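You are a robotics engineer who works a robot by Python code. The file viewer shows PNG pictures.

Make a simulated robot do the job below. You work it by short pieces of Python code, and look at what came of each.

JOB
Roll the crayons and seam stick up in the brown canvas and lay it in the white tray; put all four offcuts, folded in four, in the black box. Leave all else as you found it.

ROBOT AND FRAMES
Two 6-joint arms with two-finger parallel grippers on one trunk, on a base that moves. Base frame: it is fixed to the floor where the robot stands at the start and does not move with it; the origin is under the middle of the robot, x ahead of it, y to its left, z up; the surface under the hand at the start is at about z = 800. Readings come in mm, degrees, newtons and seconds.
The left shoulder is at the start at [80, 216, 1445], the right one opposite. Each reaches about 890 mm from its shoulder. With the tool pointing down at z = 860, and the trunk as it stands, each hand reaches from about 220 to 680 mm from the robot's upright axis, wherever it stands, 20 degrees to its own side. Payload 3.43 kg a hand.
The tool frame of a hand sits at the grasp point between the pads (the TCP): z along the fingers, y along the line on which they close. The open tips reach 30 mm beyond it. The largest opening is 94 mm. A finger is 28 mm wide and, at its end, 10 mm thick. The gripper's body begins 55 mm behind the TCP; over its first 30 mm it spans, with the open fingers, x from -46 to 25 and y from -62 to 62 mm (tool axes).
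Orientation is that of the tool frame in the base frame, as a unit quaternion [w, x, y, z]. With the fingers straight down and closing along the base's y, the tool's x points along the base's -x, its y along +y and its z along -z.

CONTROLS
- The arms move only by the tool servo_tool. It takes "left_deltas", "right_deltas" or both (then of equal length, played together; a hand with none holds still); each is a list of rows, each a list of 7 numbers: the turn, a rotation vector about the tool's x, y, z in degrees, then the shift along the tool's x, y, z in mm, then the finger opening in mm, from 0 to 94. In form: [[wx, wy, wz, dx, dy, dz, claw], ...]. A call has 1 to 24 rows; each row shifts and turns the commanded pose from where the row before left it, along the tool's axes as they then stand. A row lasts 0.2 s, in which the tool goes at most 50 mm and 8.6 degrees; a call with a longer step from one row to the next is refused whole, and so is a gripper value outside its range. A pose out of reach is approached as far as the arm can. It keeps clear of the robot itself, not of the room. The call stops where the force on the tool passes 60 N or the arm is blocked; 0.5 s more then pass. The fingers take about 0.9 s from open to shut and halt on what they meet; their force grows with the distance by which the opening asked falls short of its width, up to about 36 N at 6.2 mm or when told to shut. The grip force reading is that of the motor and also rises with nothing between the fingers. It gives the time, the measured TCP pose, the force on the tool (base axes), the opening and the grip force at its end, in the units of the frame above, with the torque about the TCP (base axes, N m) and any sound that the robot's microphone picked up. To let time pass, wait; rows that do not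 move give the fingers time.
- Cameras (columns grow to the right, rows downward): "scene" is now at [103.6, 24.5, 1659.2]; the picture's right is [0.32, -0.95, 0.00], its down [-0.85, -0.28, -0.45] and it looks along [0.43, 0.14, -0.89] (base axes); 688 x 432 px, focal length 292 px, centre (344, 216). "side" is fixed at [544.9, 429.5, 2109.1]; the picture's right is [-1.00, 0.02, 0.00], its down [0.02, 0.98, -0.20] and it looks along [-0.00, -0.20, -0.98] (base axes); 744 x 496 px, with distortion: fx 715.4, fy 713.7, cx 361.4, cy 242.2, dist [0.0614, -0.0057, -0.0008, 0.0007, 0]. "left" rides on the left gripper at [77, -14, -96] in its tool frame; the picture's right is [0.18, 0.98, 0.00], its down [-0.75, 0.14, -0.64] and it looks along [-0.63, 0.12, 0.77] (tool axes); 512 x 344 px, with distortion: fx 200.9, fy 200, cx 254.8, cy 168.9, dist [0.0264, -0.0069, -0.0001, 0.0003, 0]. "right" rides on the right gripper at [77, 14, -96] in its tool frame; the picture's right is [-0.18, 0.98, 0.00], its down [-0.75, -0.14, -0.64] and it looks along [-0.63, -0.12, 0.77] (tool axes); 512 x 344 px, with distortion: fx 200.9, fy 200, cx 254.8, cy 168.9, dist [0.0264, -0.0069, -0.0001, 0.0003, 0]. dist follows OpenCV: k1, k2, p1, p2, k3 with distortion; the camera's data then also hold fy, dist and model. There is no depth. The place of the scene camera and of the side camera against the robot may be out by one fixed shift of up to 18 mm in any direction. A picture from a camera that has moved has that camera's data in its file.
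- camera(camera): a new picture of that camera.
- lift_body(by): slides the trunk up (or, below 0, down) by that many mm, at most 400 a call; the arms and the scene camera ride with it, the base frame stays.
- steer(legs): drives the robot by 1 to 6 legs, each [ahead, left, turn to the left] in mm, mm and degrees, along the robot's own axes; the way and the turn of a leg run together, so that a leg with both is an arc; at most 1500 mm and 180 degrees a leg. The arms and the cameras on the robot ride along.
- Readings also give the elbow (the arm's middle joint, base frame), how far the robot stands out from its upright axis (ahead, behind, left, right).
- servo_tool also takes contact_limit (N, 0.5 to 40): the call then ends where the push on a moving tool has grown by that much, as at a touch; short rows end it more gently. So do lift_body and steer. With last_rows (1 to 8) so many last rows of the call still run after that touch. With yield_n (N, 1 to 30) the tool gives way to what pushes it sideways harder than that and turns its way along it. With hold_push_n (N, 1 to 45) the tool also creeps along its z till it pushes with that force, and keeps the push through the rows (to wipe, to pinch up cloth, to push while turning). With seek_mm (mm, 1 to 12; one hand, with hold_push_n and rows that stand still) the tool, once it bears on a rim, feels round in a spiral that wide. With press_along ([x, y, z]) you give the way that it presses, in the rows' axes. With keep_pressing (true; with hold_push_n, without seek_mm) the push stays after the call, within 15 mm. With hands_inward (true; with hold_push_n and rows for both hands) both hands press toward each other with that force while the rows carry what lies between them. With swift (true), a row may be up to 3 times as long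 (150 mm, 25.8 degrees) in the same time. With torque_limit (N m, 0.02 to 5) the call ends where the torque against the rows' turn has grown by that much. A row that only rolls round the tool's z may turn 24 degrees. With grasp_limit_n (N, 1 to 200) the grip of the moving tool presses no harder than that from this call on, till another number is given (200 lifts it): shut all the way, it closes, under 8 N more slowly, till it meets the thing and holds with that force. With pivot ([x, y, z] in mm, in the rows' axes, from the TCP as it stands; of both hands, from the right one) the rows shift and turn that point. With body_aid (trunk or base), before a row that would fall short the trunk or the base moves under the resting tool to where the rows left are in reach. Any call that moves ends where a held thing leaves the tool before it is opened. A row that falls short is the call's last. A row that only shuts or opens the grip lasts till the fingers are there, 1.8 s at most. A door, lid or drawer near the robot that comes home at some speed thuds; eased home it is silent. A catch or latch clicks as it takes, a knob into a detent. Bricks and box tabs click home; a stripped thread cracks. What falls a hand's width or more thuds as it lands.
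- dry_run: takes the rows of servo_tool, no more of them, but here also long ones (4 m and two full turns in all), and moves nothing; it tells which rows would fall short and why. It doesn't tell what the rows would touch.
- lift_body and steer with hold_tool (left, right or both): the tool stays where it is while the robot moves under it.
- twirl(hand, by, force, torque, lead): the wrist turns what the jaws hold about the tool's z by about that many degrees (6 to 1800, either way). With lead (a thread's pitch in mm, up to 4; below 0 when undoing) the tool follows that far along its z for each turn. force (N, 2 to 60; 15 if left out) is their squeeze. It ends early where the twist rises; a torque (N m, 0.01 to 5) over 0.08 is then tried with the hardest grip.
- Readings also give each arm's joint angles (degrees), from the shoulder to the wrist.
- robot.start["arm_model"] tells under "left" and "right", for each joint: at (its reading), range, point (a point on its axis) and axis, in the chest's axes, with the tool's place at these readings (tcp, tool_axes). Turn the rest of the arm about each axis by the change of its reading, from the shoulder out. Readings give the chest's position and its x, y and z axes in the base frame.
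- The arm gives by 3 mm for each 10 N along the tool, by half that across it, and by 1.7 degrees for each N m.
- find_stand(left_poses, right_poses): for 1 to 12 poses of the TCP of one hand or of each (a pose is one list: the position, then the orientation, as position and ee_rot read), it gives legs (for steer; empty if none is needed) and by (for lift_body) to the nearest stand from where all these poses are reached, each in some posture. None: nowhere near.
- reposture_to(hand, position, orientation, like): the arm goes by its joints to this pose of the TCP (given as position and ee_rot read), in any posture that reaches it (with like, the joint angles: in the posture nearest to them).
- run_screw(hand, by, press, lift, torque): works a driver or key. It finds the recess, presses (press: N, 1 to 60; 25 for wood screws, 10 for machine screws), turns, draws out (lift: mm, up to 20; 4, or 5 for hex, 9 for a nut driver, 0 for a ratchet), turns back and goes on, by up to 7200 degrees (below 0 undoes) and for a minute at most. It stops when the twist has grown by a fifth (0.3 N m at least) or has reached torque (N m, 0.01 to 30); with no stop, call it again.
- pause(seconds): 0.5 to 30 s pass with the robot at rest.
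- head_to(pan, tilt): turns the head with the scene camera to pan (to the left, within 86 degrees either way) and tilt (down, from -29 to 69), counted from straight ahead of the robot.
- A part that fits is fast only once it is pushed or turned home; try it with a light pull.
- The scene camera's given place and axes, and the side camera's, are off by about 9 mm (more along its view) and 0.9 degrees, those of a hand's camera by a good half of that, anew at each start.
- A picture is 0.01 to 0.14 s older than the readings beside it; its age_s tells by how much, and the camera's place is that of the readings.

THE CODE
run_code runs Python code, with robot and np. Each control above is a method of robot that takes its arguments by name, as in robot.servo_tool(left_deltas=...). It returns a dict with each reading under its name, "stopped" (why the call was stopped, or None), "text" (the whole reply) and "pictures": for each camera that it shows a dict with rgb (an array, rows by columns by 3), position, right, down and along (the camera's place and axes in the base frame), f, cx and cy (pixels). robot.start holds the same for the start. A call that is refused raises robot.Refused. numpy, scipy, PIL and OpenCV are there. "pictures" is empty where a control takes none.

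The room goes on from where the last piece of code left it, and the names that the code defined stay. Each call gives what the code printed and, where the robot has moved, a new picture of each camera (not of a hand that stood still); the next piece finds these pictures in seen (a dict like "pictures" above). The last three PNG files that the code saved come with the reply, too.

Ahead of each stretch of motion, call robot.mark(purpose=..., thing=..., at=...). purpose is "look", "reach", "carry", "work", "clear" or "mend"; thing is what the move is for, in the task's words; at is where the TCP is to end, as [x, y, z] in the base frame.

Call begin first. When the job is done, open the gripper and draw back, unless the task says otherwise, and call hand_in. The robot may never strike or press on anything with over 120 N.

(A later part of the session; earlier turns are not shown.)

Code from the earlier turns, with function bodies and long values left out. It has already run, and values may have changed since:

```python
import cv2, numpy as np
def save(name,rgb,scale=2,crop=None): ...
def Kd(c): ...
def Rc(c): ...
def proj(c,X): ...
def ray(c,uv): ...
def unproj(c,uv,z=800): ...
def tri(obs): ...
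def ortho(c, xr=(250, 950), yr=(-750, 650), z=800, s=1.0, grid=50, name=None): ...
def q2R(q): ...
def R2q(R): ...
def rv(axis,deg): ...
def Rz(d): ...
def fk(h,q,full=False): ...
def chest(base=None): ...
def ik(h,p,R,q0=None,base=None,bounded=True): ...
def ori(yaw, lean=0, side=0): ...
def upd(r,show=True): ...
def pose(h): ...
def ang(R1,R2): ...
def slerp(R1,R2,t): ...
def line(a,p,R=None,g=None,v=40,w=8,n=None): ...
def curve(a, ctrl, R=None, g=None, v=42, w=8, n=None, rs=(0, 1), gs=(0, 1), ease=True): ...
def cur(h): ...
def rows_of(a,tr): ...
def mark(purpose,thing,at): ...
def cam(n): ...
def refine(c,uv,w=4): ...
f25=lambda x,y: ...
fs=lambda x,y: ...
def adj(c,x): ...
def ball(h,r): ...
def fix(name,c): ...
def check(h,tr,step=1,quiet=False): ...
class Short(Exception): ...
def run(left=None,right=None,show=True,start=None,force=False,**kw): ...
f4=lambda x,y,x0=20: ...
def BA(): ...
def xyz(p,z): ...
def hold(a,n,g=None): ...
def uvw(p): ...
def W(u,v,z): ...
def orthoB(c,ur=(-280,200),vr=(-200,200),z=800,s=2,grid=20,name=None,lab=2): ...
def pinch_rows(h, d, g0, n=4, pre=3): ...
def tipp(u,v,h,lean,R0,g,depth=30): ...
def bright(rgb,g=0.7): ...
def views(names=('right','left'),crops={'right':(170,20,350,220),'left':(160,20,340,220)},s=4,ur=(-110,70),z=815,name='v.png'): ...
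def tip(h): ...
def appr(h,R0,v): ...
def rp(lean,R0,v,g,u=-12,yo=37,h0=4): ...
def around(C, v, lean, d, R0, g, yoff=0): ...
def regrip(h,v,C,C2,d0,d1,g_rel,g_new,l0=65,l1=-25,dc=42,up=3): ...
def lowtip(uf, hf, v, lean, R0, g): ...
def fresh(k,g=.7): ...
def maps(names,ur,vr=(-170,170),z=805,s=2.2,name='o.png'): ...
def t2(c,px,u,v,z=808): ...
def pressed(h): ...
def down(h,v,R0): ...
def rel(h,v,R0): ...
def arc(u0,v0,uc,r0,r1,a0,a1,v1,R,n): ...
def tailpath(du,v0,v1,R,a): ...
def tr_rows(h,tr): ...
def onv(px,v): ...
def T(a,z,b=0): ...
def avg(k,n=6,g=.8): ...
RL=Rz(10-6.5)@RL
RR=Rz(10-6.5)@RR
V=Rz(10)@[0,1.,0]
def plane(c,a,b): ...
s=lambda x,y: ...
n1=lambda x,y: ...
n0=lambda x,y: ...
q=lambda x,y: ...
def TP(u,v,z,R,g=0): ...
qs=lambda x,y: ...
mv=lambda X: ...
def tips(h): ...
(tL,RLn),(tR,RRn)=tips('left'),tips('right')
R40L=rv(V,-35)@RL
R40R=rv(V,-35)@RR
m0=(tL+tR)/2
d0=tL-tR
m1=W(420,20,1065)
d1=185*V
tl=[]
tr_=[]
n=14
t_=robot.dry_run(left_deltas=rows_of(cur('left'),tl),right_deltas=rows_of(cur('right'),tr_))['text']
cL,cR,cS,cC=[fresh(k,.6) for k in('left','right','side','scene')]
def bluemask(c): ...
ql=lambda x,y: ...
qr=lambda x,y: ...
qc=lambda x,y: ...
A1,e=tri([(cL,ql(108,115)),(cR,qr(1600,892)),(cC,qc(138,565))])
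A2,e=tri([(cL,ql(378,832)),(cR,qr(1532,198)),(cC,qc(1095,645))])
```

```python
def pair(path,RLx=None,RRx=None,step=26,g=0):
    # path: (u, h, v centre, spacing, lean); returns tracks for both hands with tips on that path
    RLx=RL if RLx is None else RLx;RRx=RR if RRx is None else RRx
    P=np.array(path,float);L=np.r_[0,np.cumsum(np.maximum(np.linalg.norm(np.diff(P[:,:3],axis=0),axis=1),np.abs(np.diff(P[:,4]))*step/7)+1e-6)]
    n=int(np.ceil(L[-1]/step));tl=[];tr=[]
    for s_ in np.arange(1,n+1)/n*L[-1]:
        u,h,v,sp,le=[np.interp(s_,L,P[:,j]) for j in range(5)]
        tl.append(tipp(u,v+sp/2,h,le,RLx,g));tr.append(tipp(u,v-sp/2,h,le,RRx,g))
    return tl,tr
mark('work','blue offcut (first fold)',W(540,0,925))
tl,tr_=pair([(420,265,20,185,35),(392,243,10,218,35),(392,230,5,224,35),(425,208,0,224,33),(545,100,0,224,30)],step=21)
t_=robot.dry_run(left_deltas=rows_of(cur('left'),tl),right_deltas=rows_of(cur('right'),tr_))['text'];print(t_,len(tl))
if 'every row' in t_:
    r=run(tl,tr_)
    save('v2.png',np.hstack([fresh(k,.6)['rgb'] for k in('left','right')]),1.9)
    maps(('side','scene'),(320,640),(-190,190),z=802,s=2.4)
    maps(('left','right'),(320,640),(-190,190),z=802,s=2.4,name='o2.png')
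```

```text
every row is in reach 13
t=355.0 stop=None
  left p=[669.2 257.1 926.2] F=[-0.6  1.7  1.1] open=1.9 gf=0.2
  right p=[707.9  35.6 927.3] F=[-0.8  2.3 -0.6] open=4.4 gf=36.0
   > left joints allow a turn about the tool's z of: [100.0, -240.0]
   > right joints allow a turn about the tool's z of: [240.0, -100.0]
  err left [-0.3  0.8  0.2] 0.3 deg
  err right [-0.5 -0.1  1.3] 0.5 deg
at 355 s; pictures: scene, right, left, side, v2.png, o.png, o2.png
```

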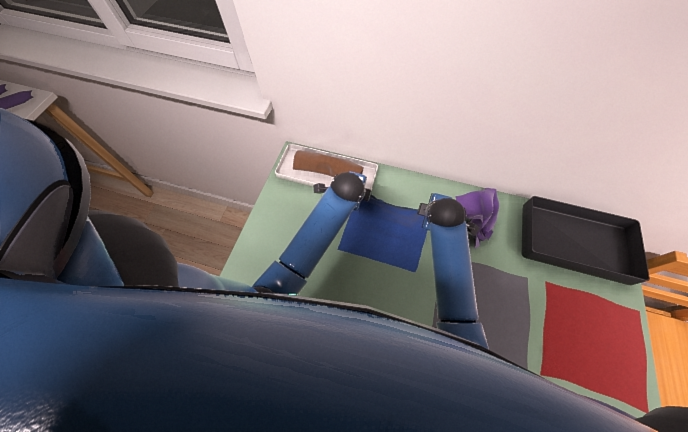

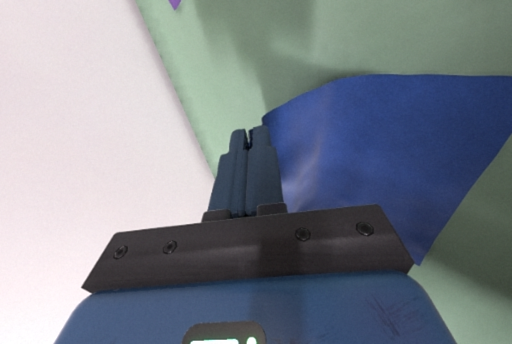

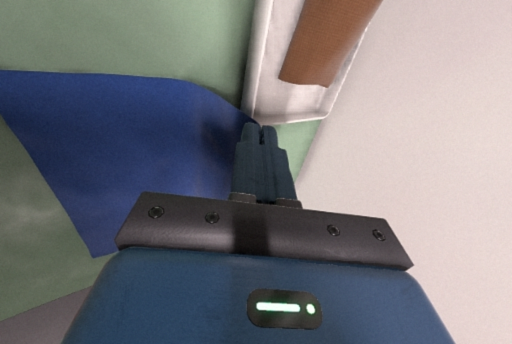

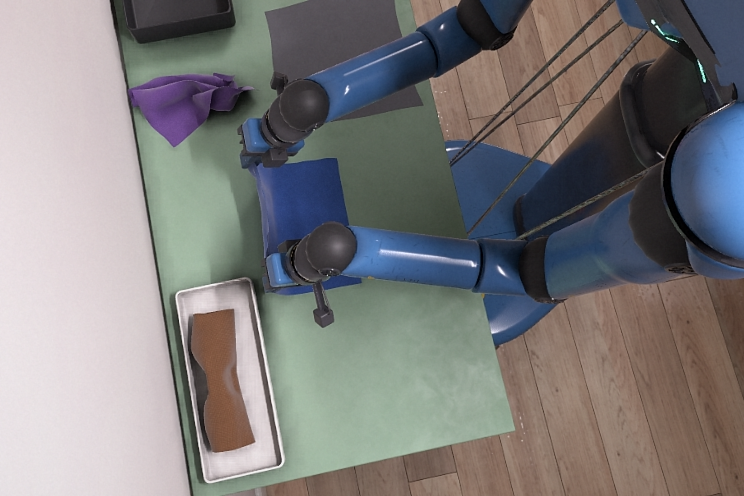

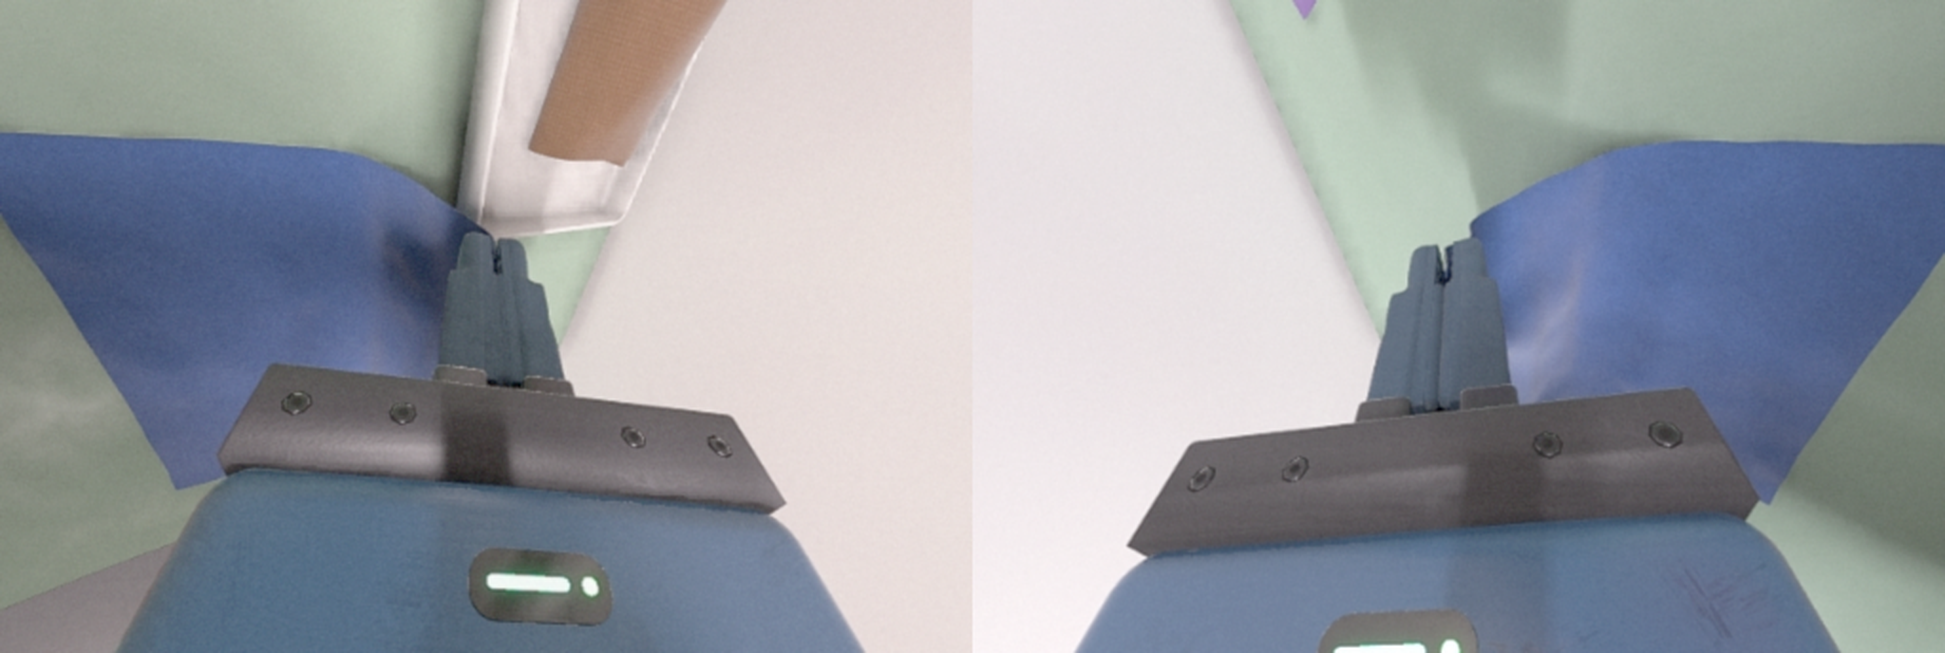

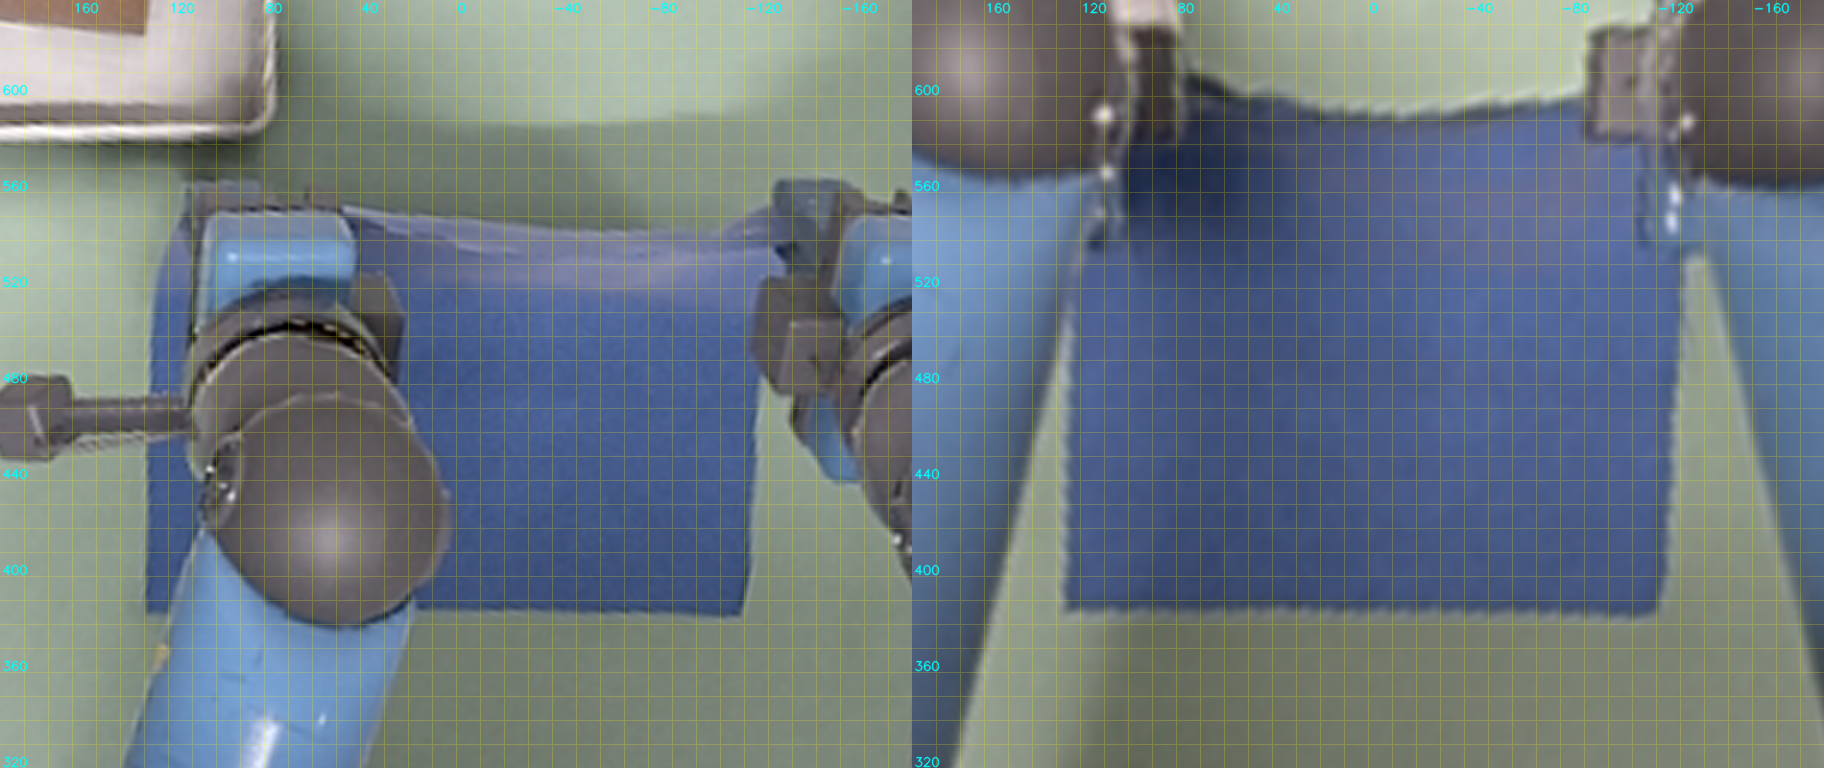

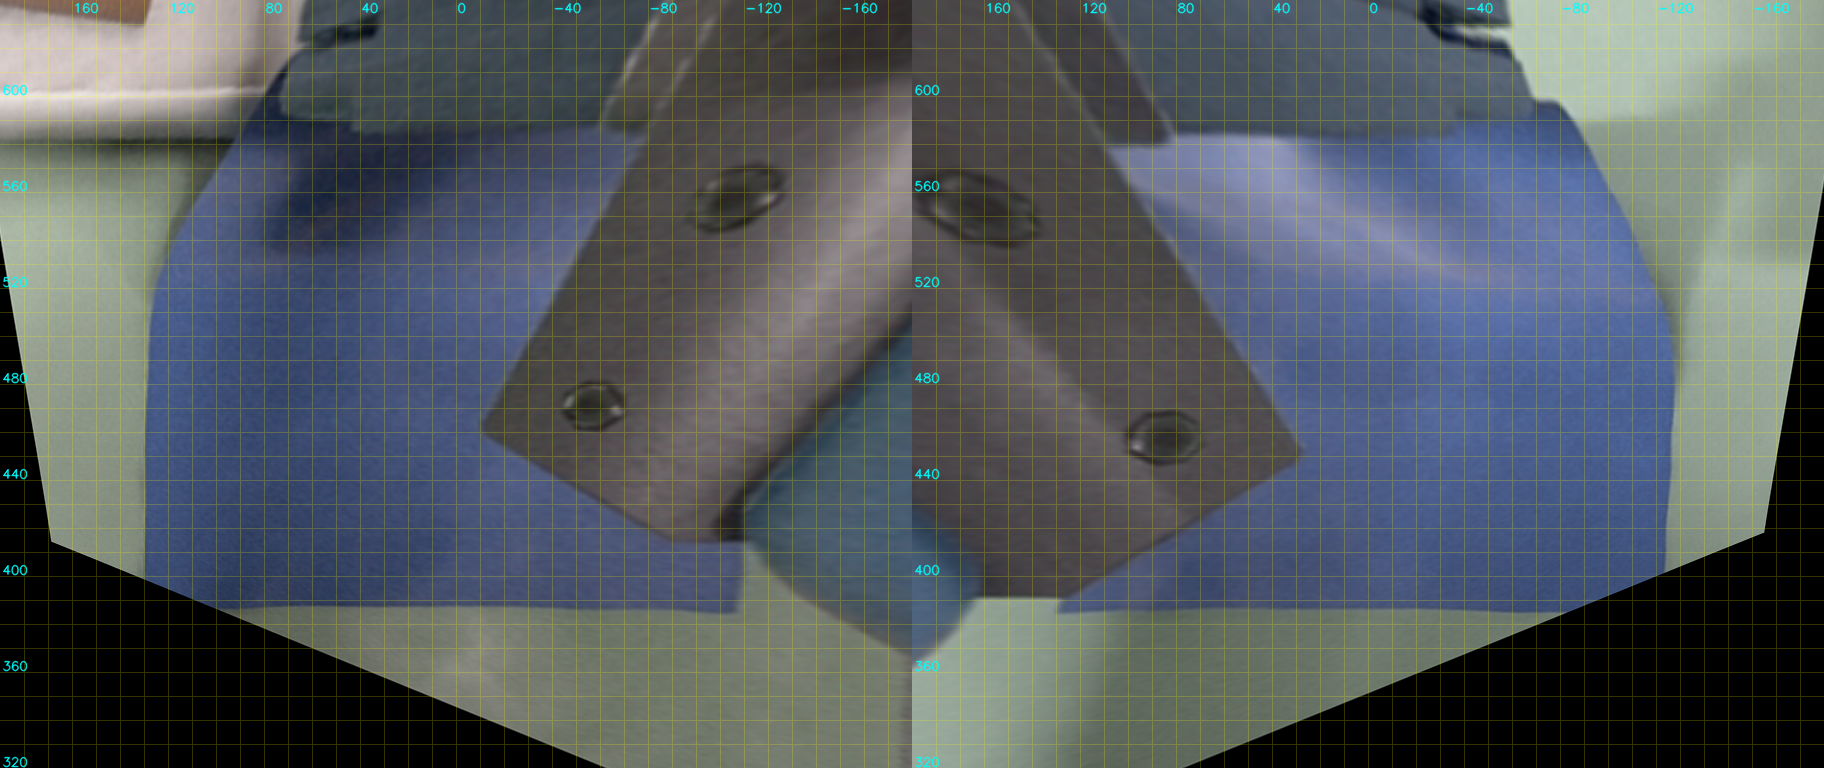

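```python
tl,tr_=pair([(545,100,0,224,30),(505,98,2,225,32),(458,80,4,226,35),(423,46,6,226,38),(407,14,7,226,40)],step=19)
r=run(tl,tr_)
save('v2.png',np.hstack([fresh(k,.6)['rgb'] for k in('left','right')]),1.9)
maps(('side','scene'),(320,580),(-190,190),z=805,s=2.4)
maps(('left','right'),(320,580),(-190,190),z=802,s=2.4,name='o2.png')
```

```text
t=357.8 stop=None
  left p=[527.2 239.6 836.3] F=[0.8 0.4 1.8] open=1.9 gf=0.0
  right p=[567.   17.4 837.2] F=[ 3.   1.5 -1.5] open=4.4 gf=36.2
   > left joints allow a turn about the tool's z of: [120.0, -220.0]
   > right joints allow a turn about the tool's z of: [210.0, -120.0]
  err left [-0.8  0.1 -0.7] 0.1 deg
  err right [-0.2  0.5  0.2] 0.6 deg
at 358 s; pictures: scene, right, left, side, v2.png, o.png, o2.png
```

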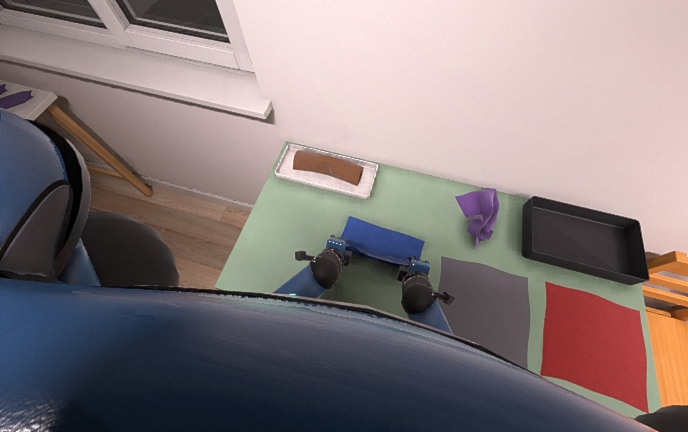

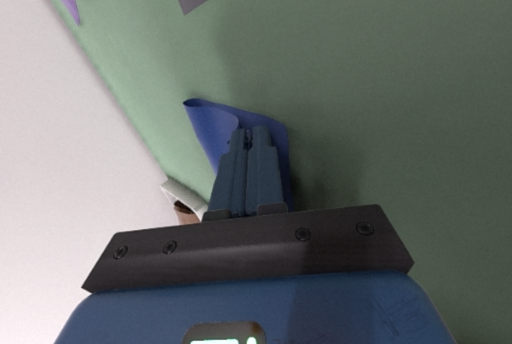

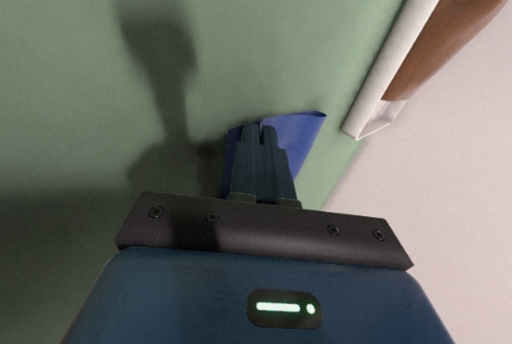

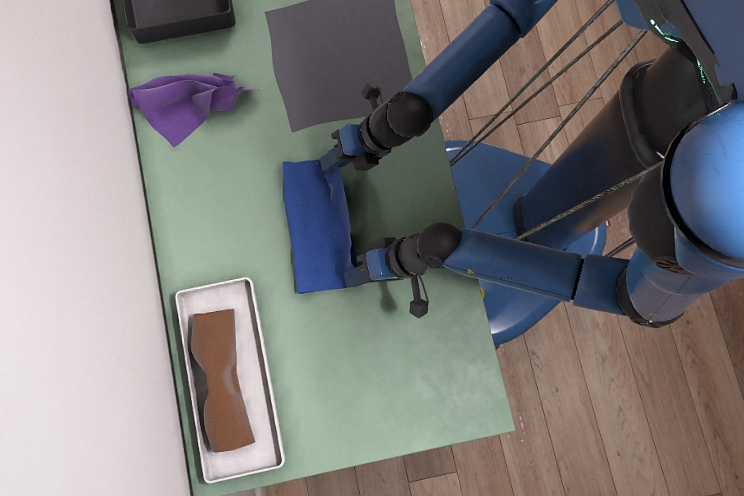

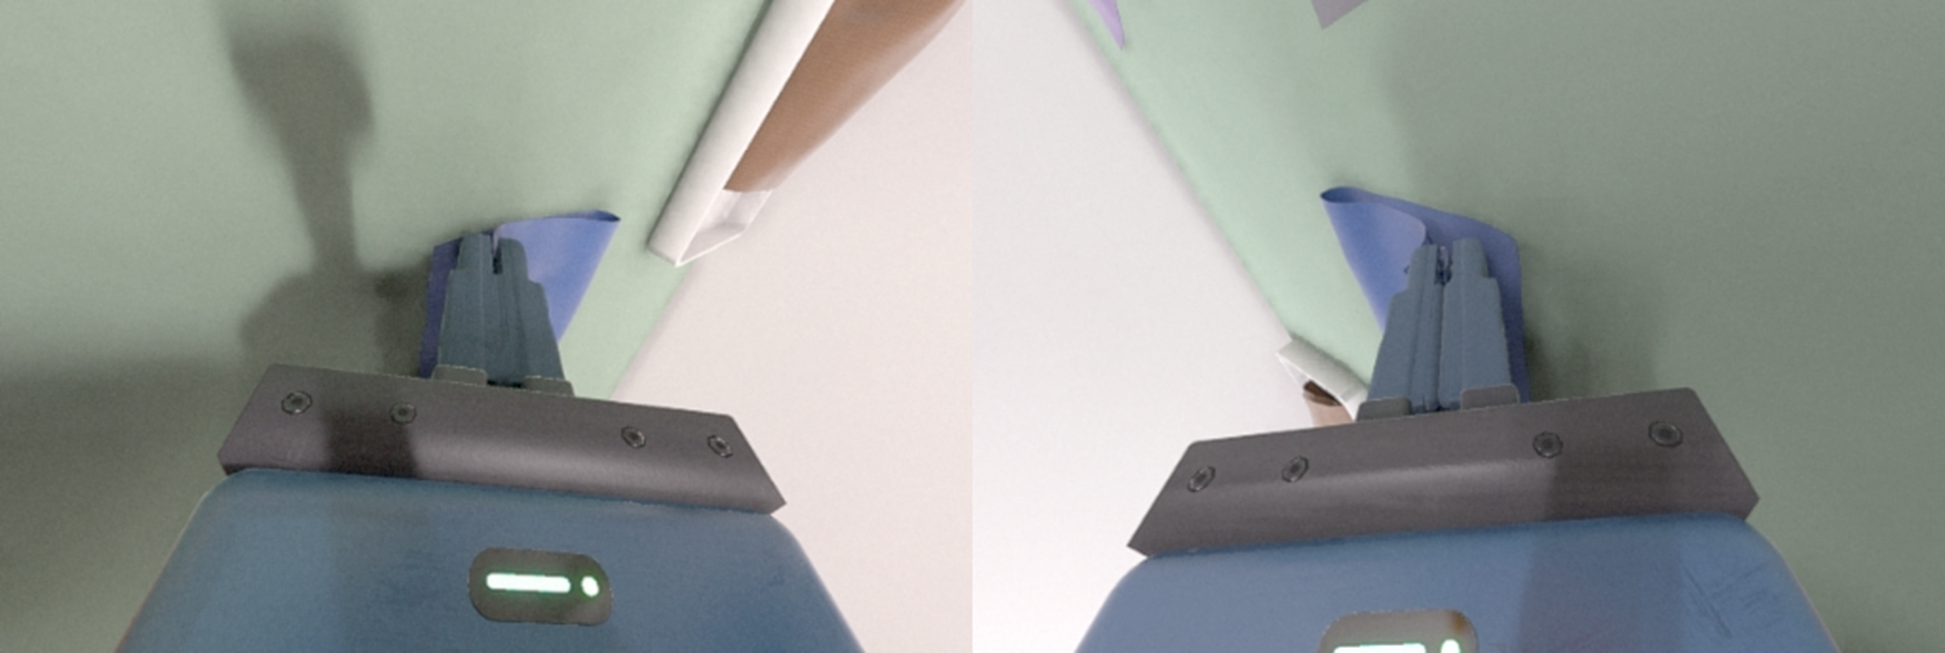

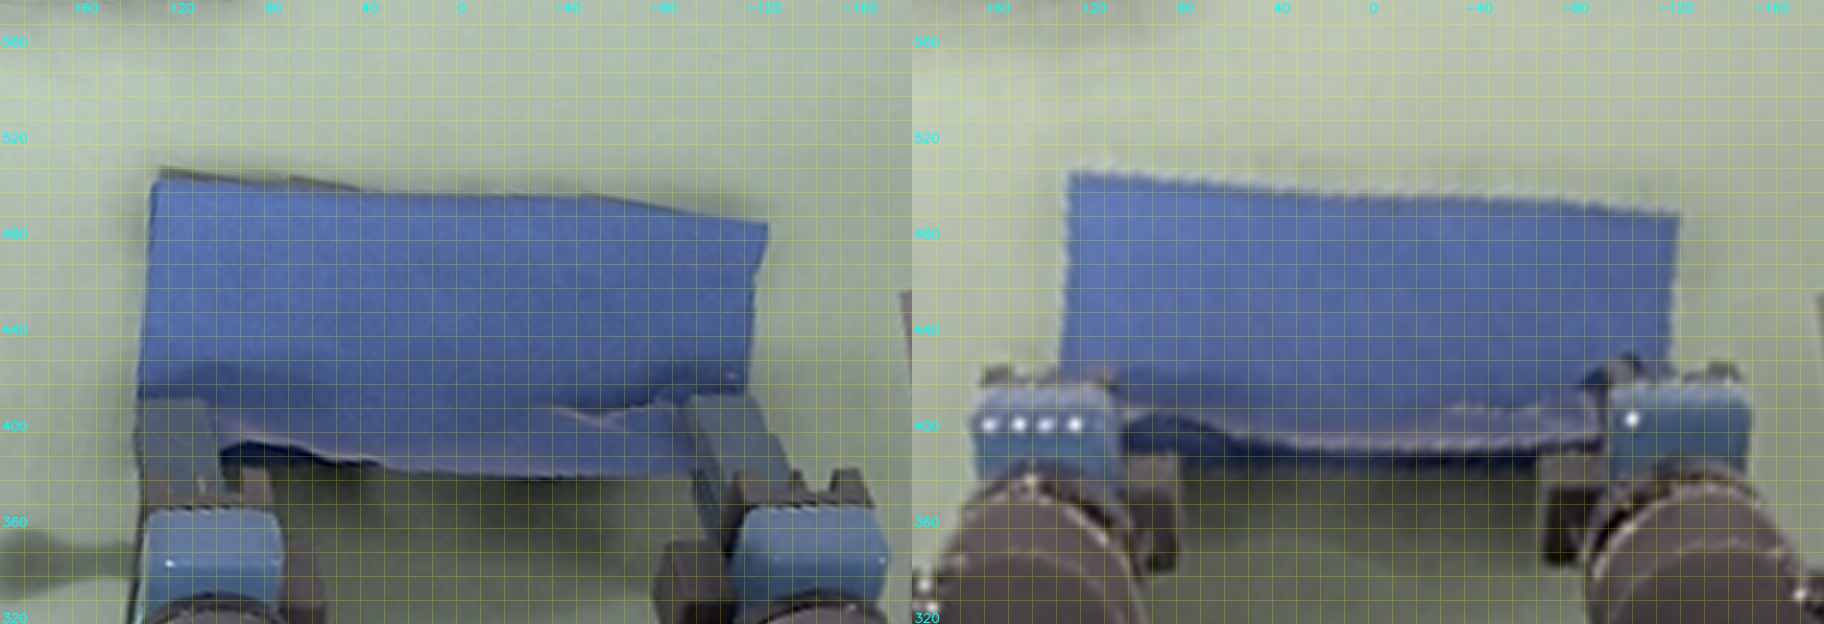

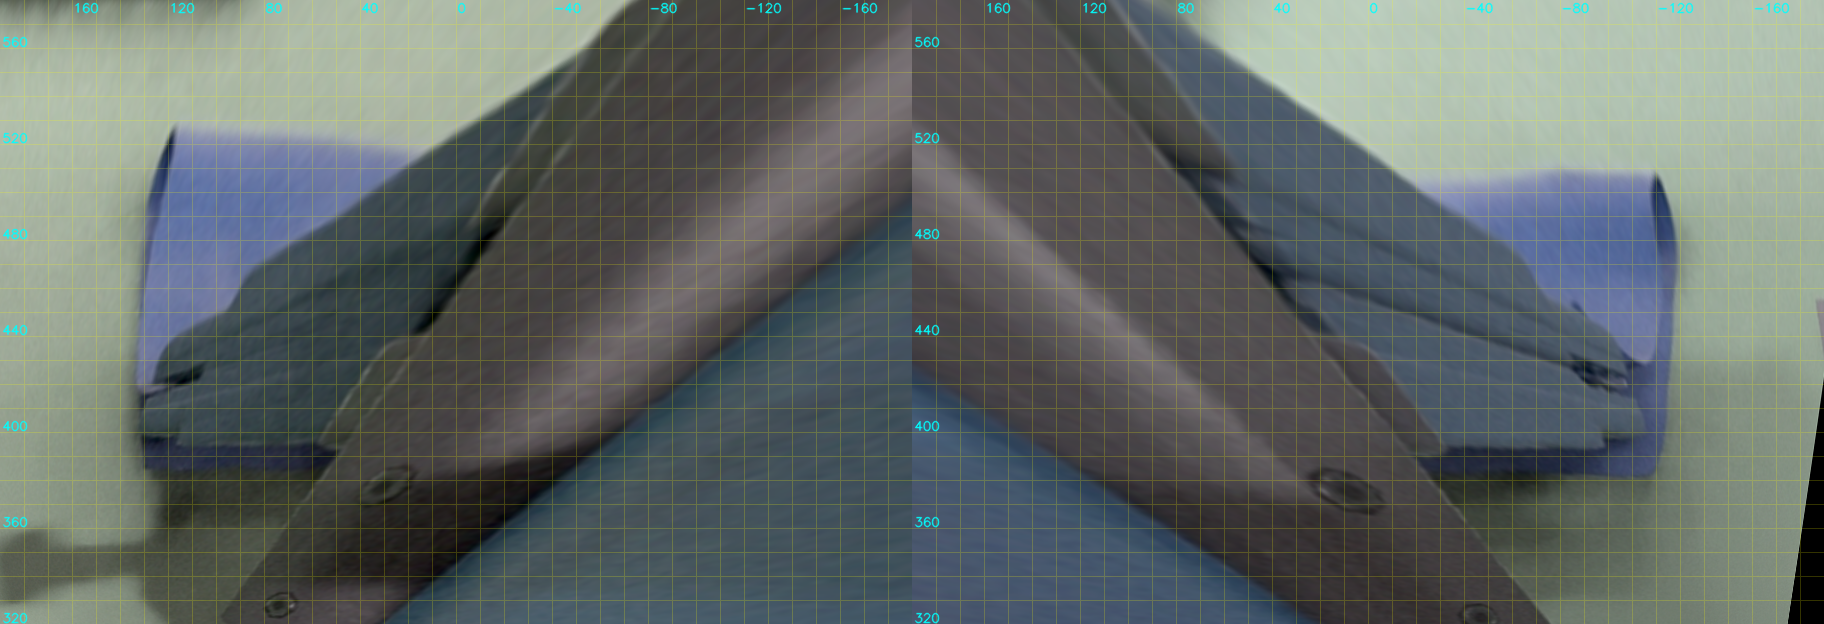

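```python
mark('clear','blue offcut',W(400,0,900))
def tl_(u,v,h,le,g): return tipp(u,v,h,le,RL,g)
def tr__(u,v,h,le,g): return tipp(u,v,h,le,RR,g)
tl=[tl_(405,120,14,40,0),tl_(403,120,14,40,0),tl_(403,120,14,40,16)];tr_=[tr__(413,-106,20,40,0),tr__(421,-106,18,40,0),tr__(421,-106,16,40,18)]
tl+=hold(tl[-1],3);tr_+=hold(tr_[-1],3)
tl+=[tl_(397,122,23,40,16),tl_(388,125,36,38,16),tl_(380,130,55,34,16),tl_(375,140,80,28,16)]
tr_+=[tr__(415,-108,25,40,18),tr__(406,-111,38,38,18),tr__(398,-115,57,34,18),tr__(392,-125,80,28,18)]
r=run(tl,tr_)
save('v2.png',np.hstack([fresh(k,.6)['rgb'] for k in('left','right')]),1.9)
maps(('side','scene'),(320,580),(-190,190),z=805,s=2.4)
maps(('left','right'),(320,580),(-190,190),z=803,s=2.4,name='o2.png')
```

```text
t=360.3 stop=None
  left p=[498.3 254.4 906.8] F=[-1.5  0.2  2.6] open=16.0 gf=0.1
  right p=[560.   -3.1 906. ] F=[-1.   0.9 -1.5] open=18.2 gf=0.1
   > left joints allow a turn about the tool's z of: [100.0, -230.0]
   > right joints allow a turn about the tool's z of: [230.0, -100.0]
  err left [ 0.2 -0.1  0.3] 0.6 deg
  err right [-0.9  0.4 -0.5] 0.3 deg
at 360 s; pictures: scene, right, left, side, v2.png, o.png, o2.png
```

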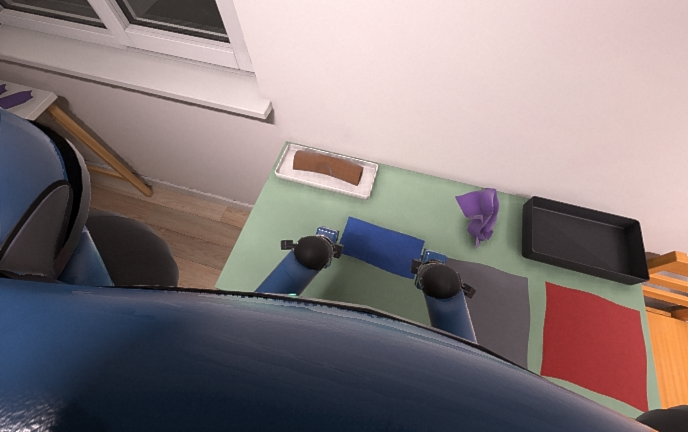

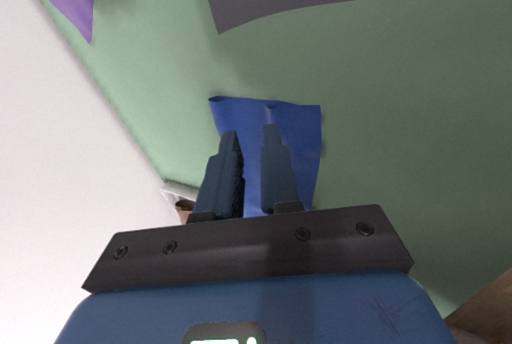

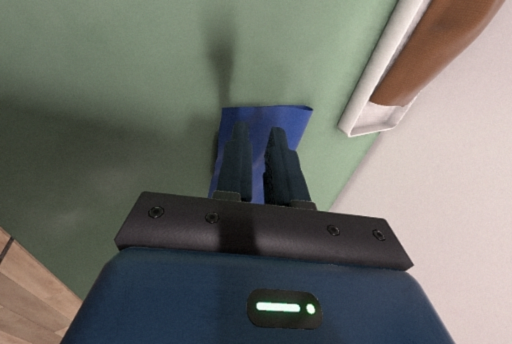

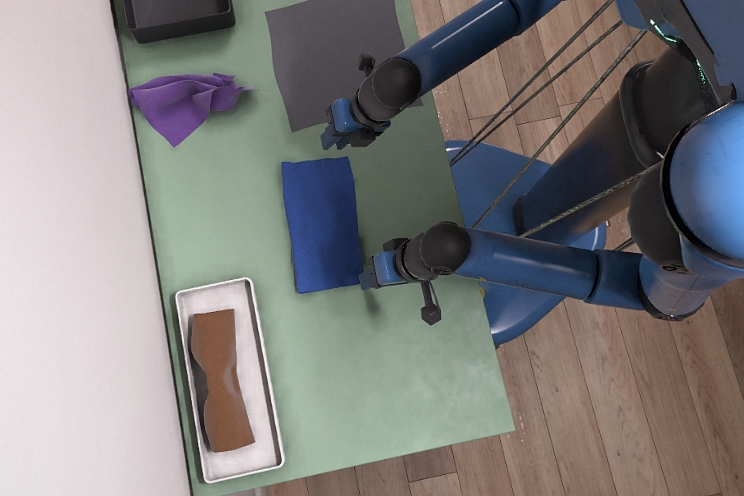

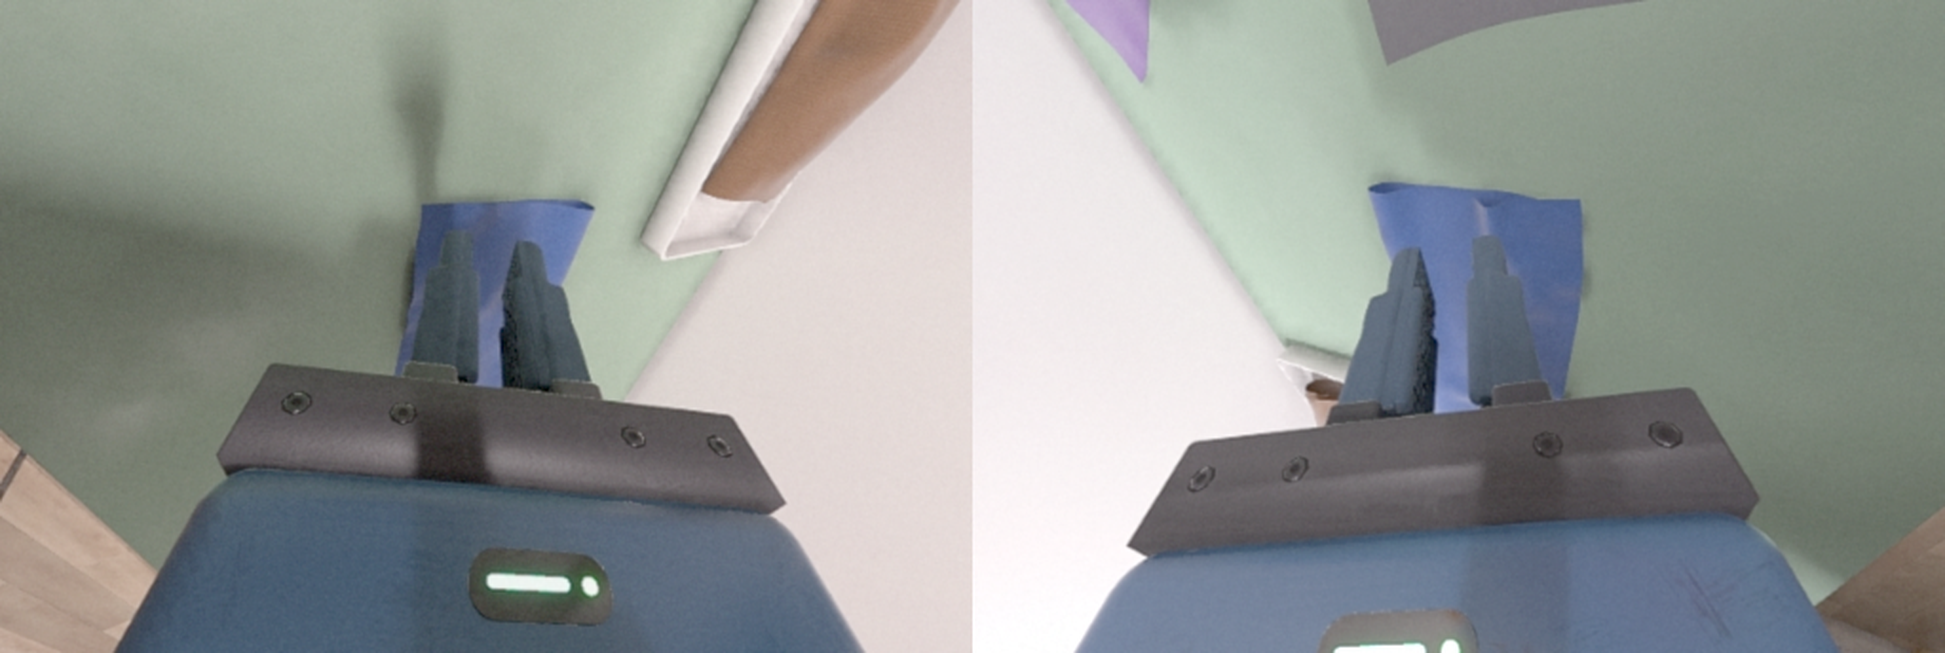

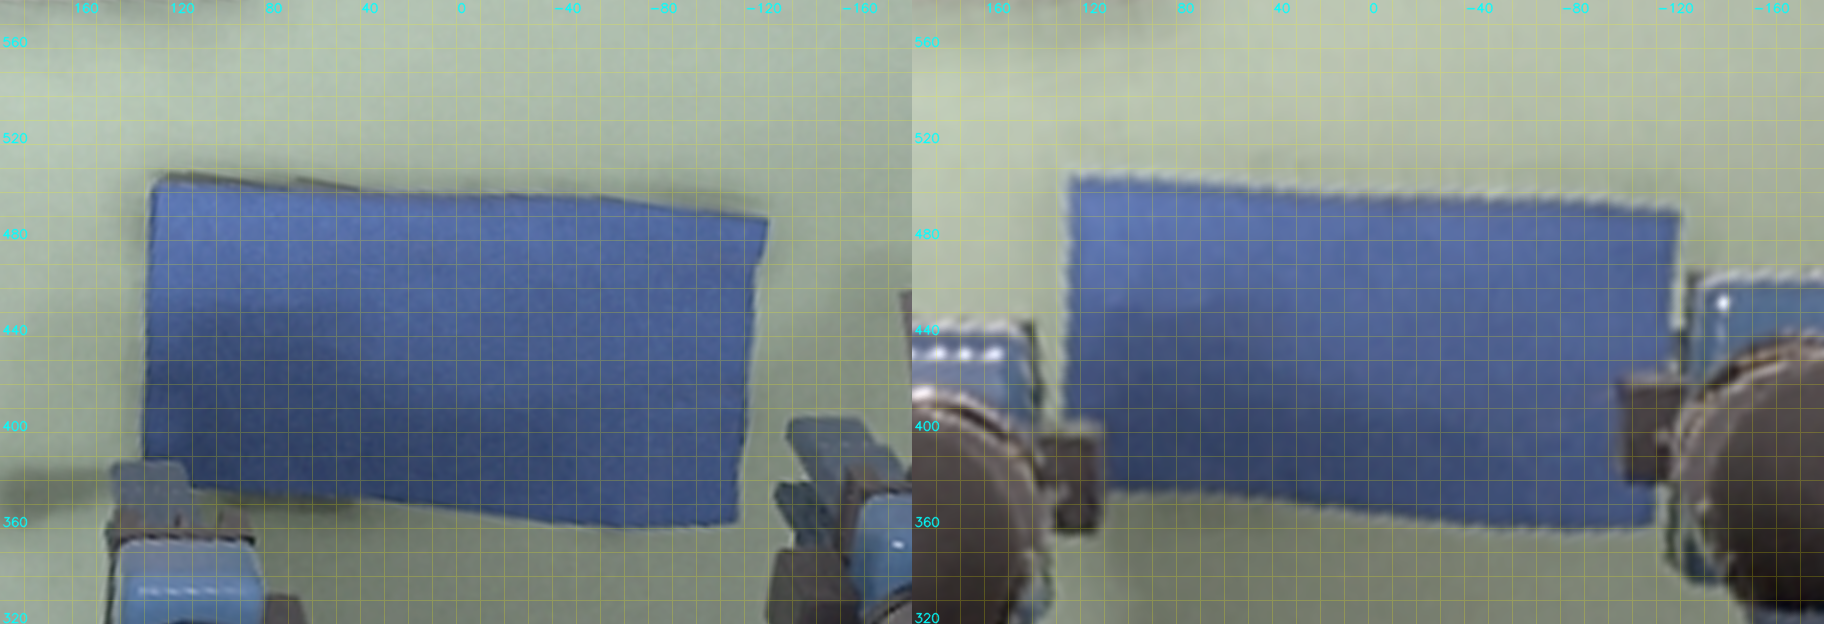

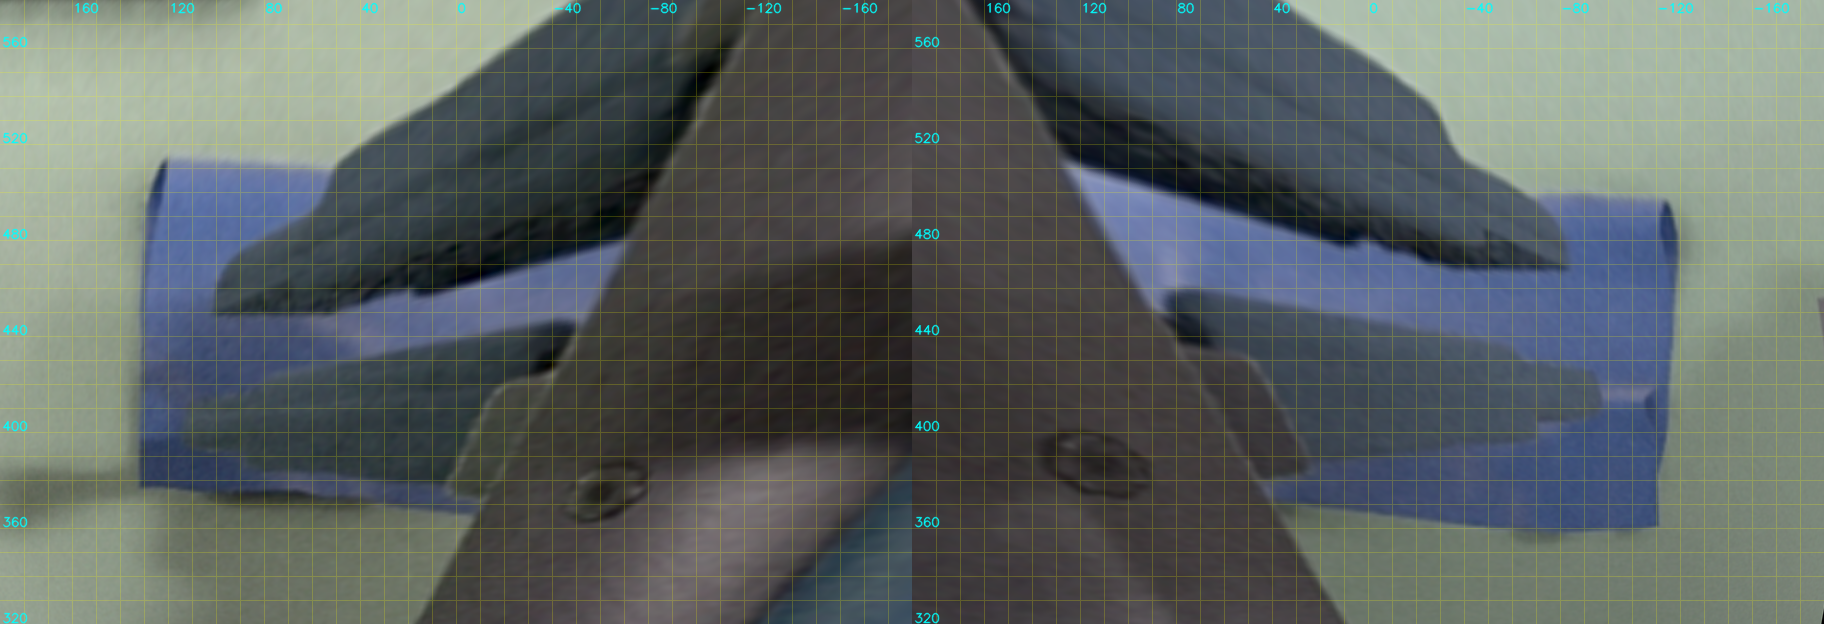

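```python
mark('work','blue offcut (even the fold)',W(480,-85,833.5))
tr_=curve(cur('right'),[W(450,-95,900),W(463,-88,860),W(463,-88,833.6)],R=RR,g=0,n=7,rs=(0,.8),gs=(0,.3))
tr_+=line(tr_[-1],W(481,-88,833.6),n=3)
tr_+=line(tr_[-1],W(483,-86,862),n=2)
tl=curve(cur('left'),[W(320,280,900)],R=RL,g=24,n=8)
r=run(tl,tr_)
save('v2.png',np.hstack([fresh(k,.6)['rgb'] for k in('left','right')]),1.9)
maps(('side','scene'),(320,580),(-190,190),z=805,s=2.4)
maps(('left','right'),(320,580),(-190,190),z=803,s=2.4,name='o2.png')
```

```text
t=363.2 stop=None
  left p=[432.5 384.7 900.2] F=[ 0.1 -0.2  0.4] open=23.0 gf=0.1
  right p=[658.3  52.7 862. ] F=[ 0.5  0.9 -0.6] open=0.0 gf=26.4
   > left joints allow a turn about the tool's z of: [60.0, -270.0]
   > right joints allow a turn about the tool's z of: [240.0, -100.0]
  err left [-1.  -0.6  0.2] 0.6 deg
  err right [ 0.7 -0.5  0. ] 0.6 deg
at 363 s; pictures: scene, right, left, side, v2.png, o.png, o2.png
```

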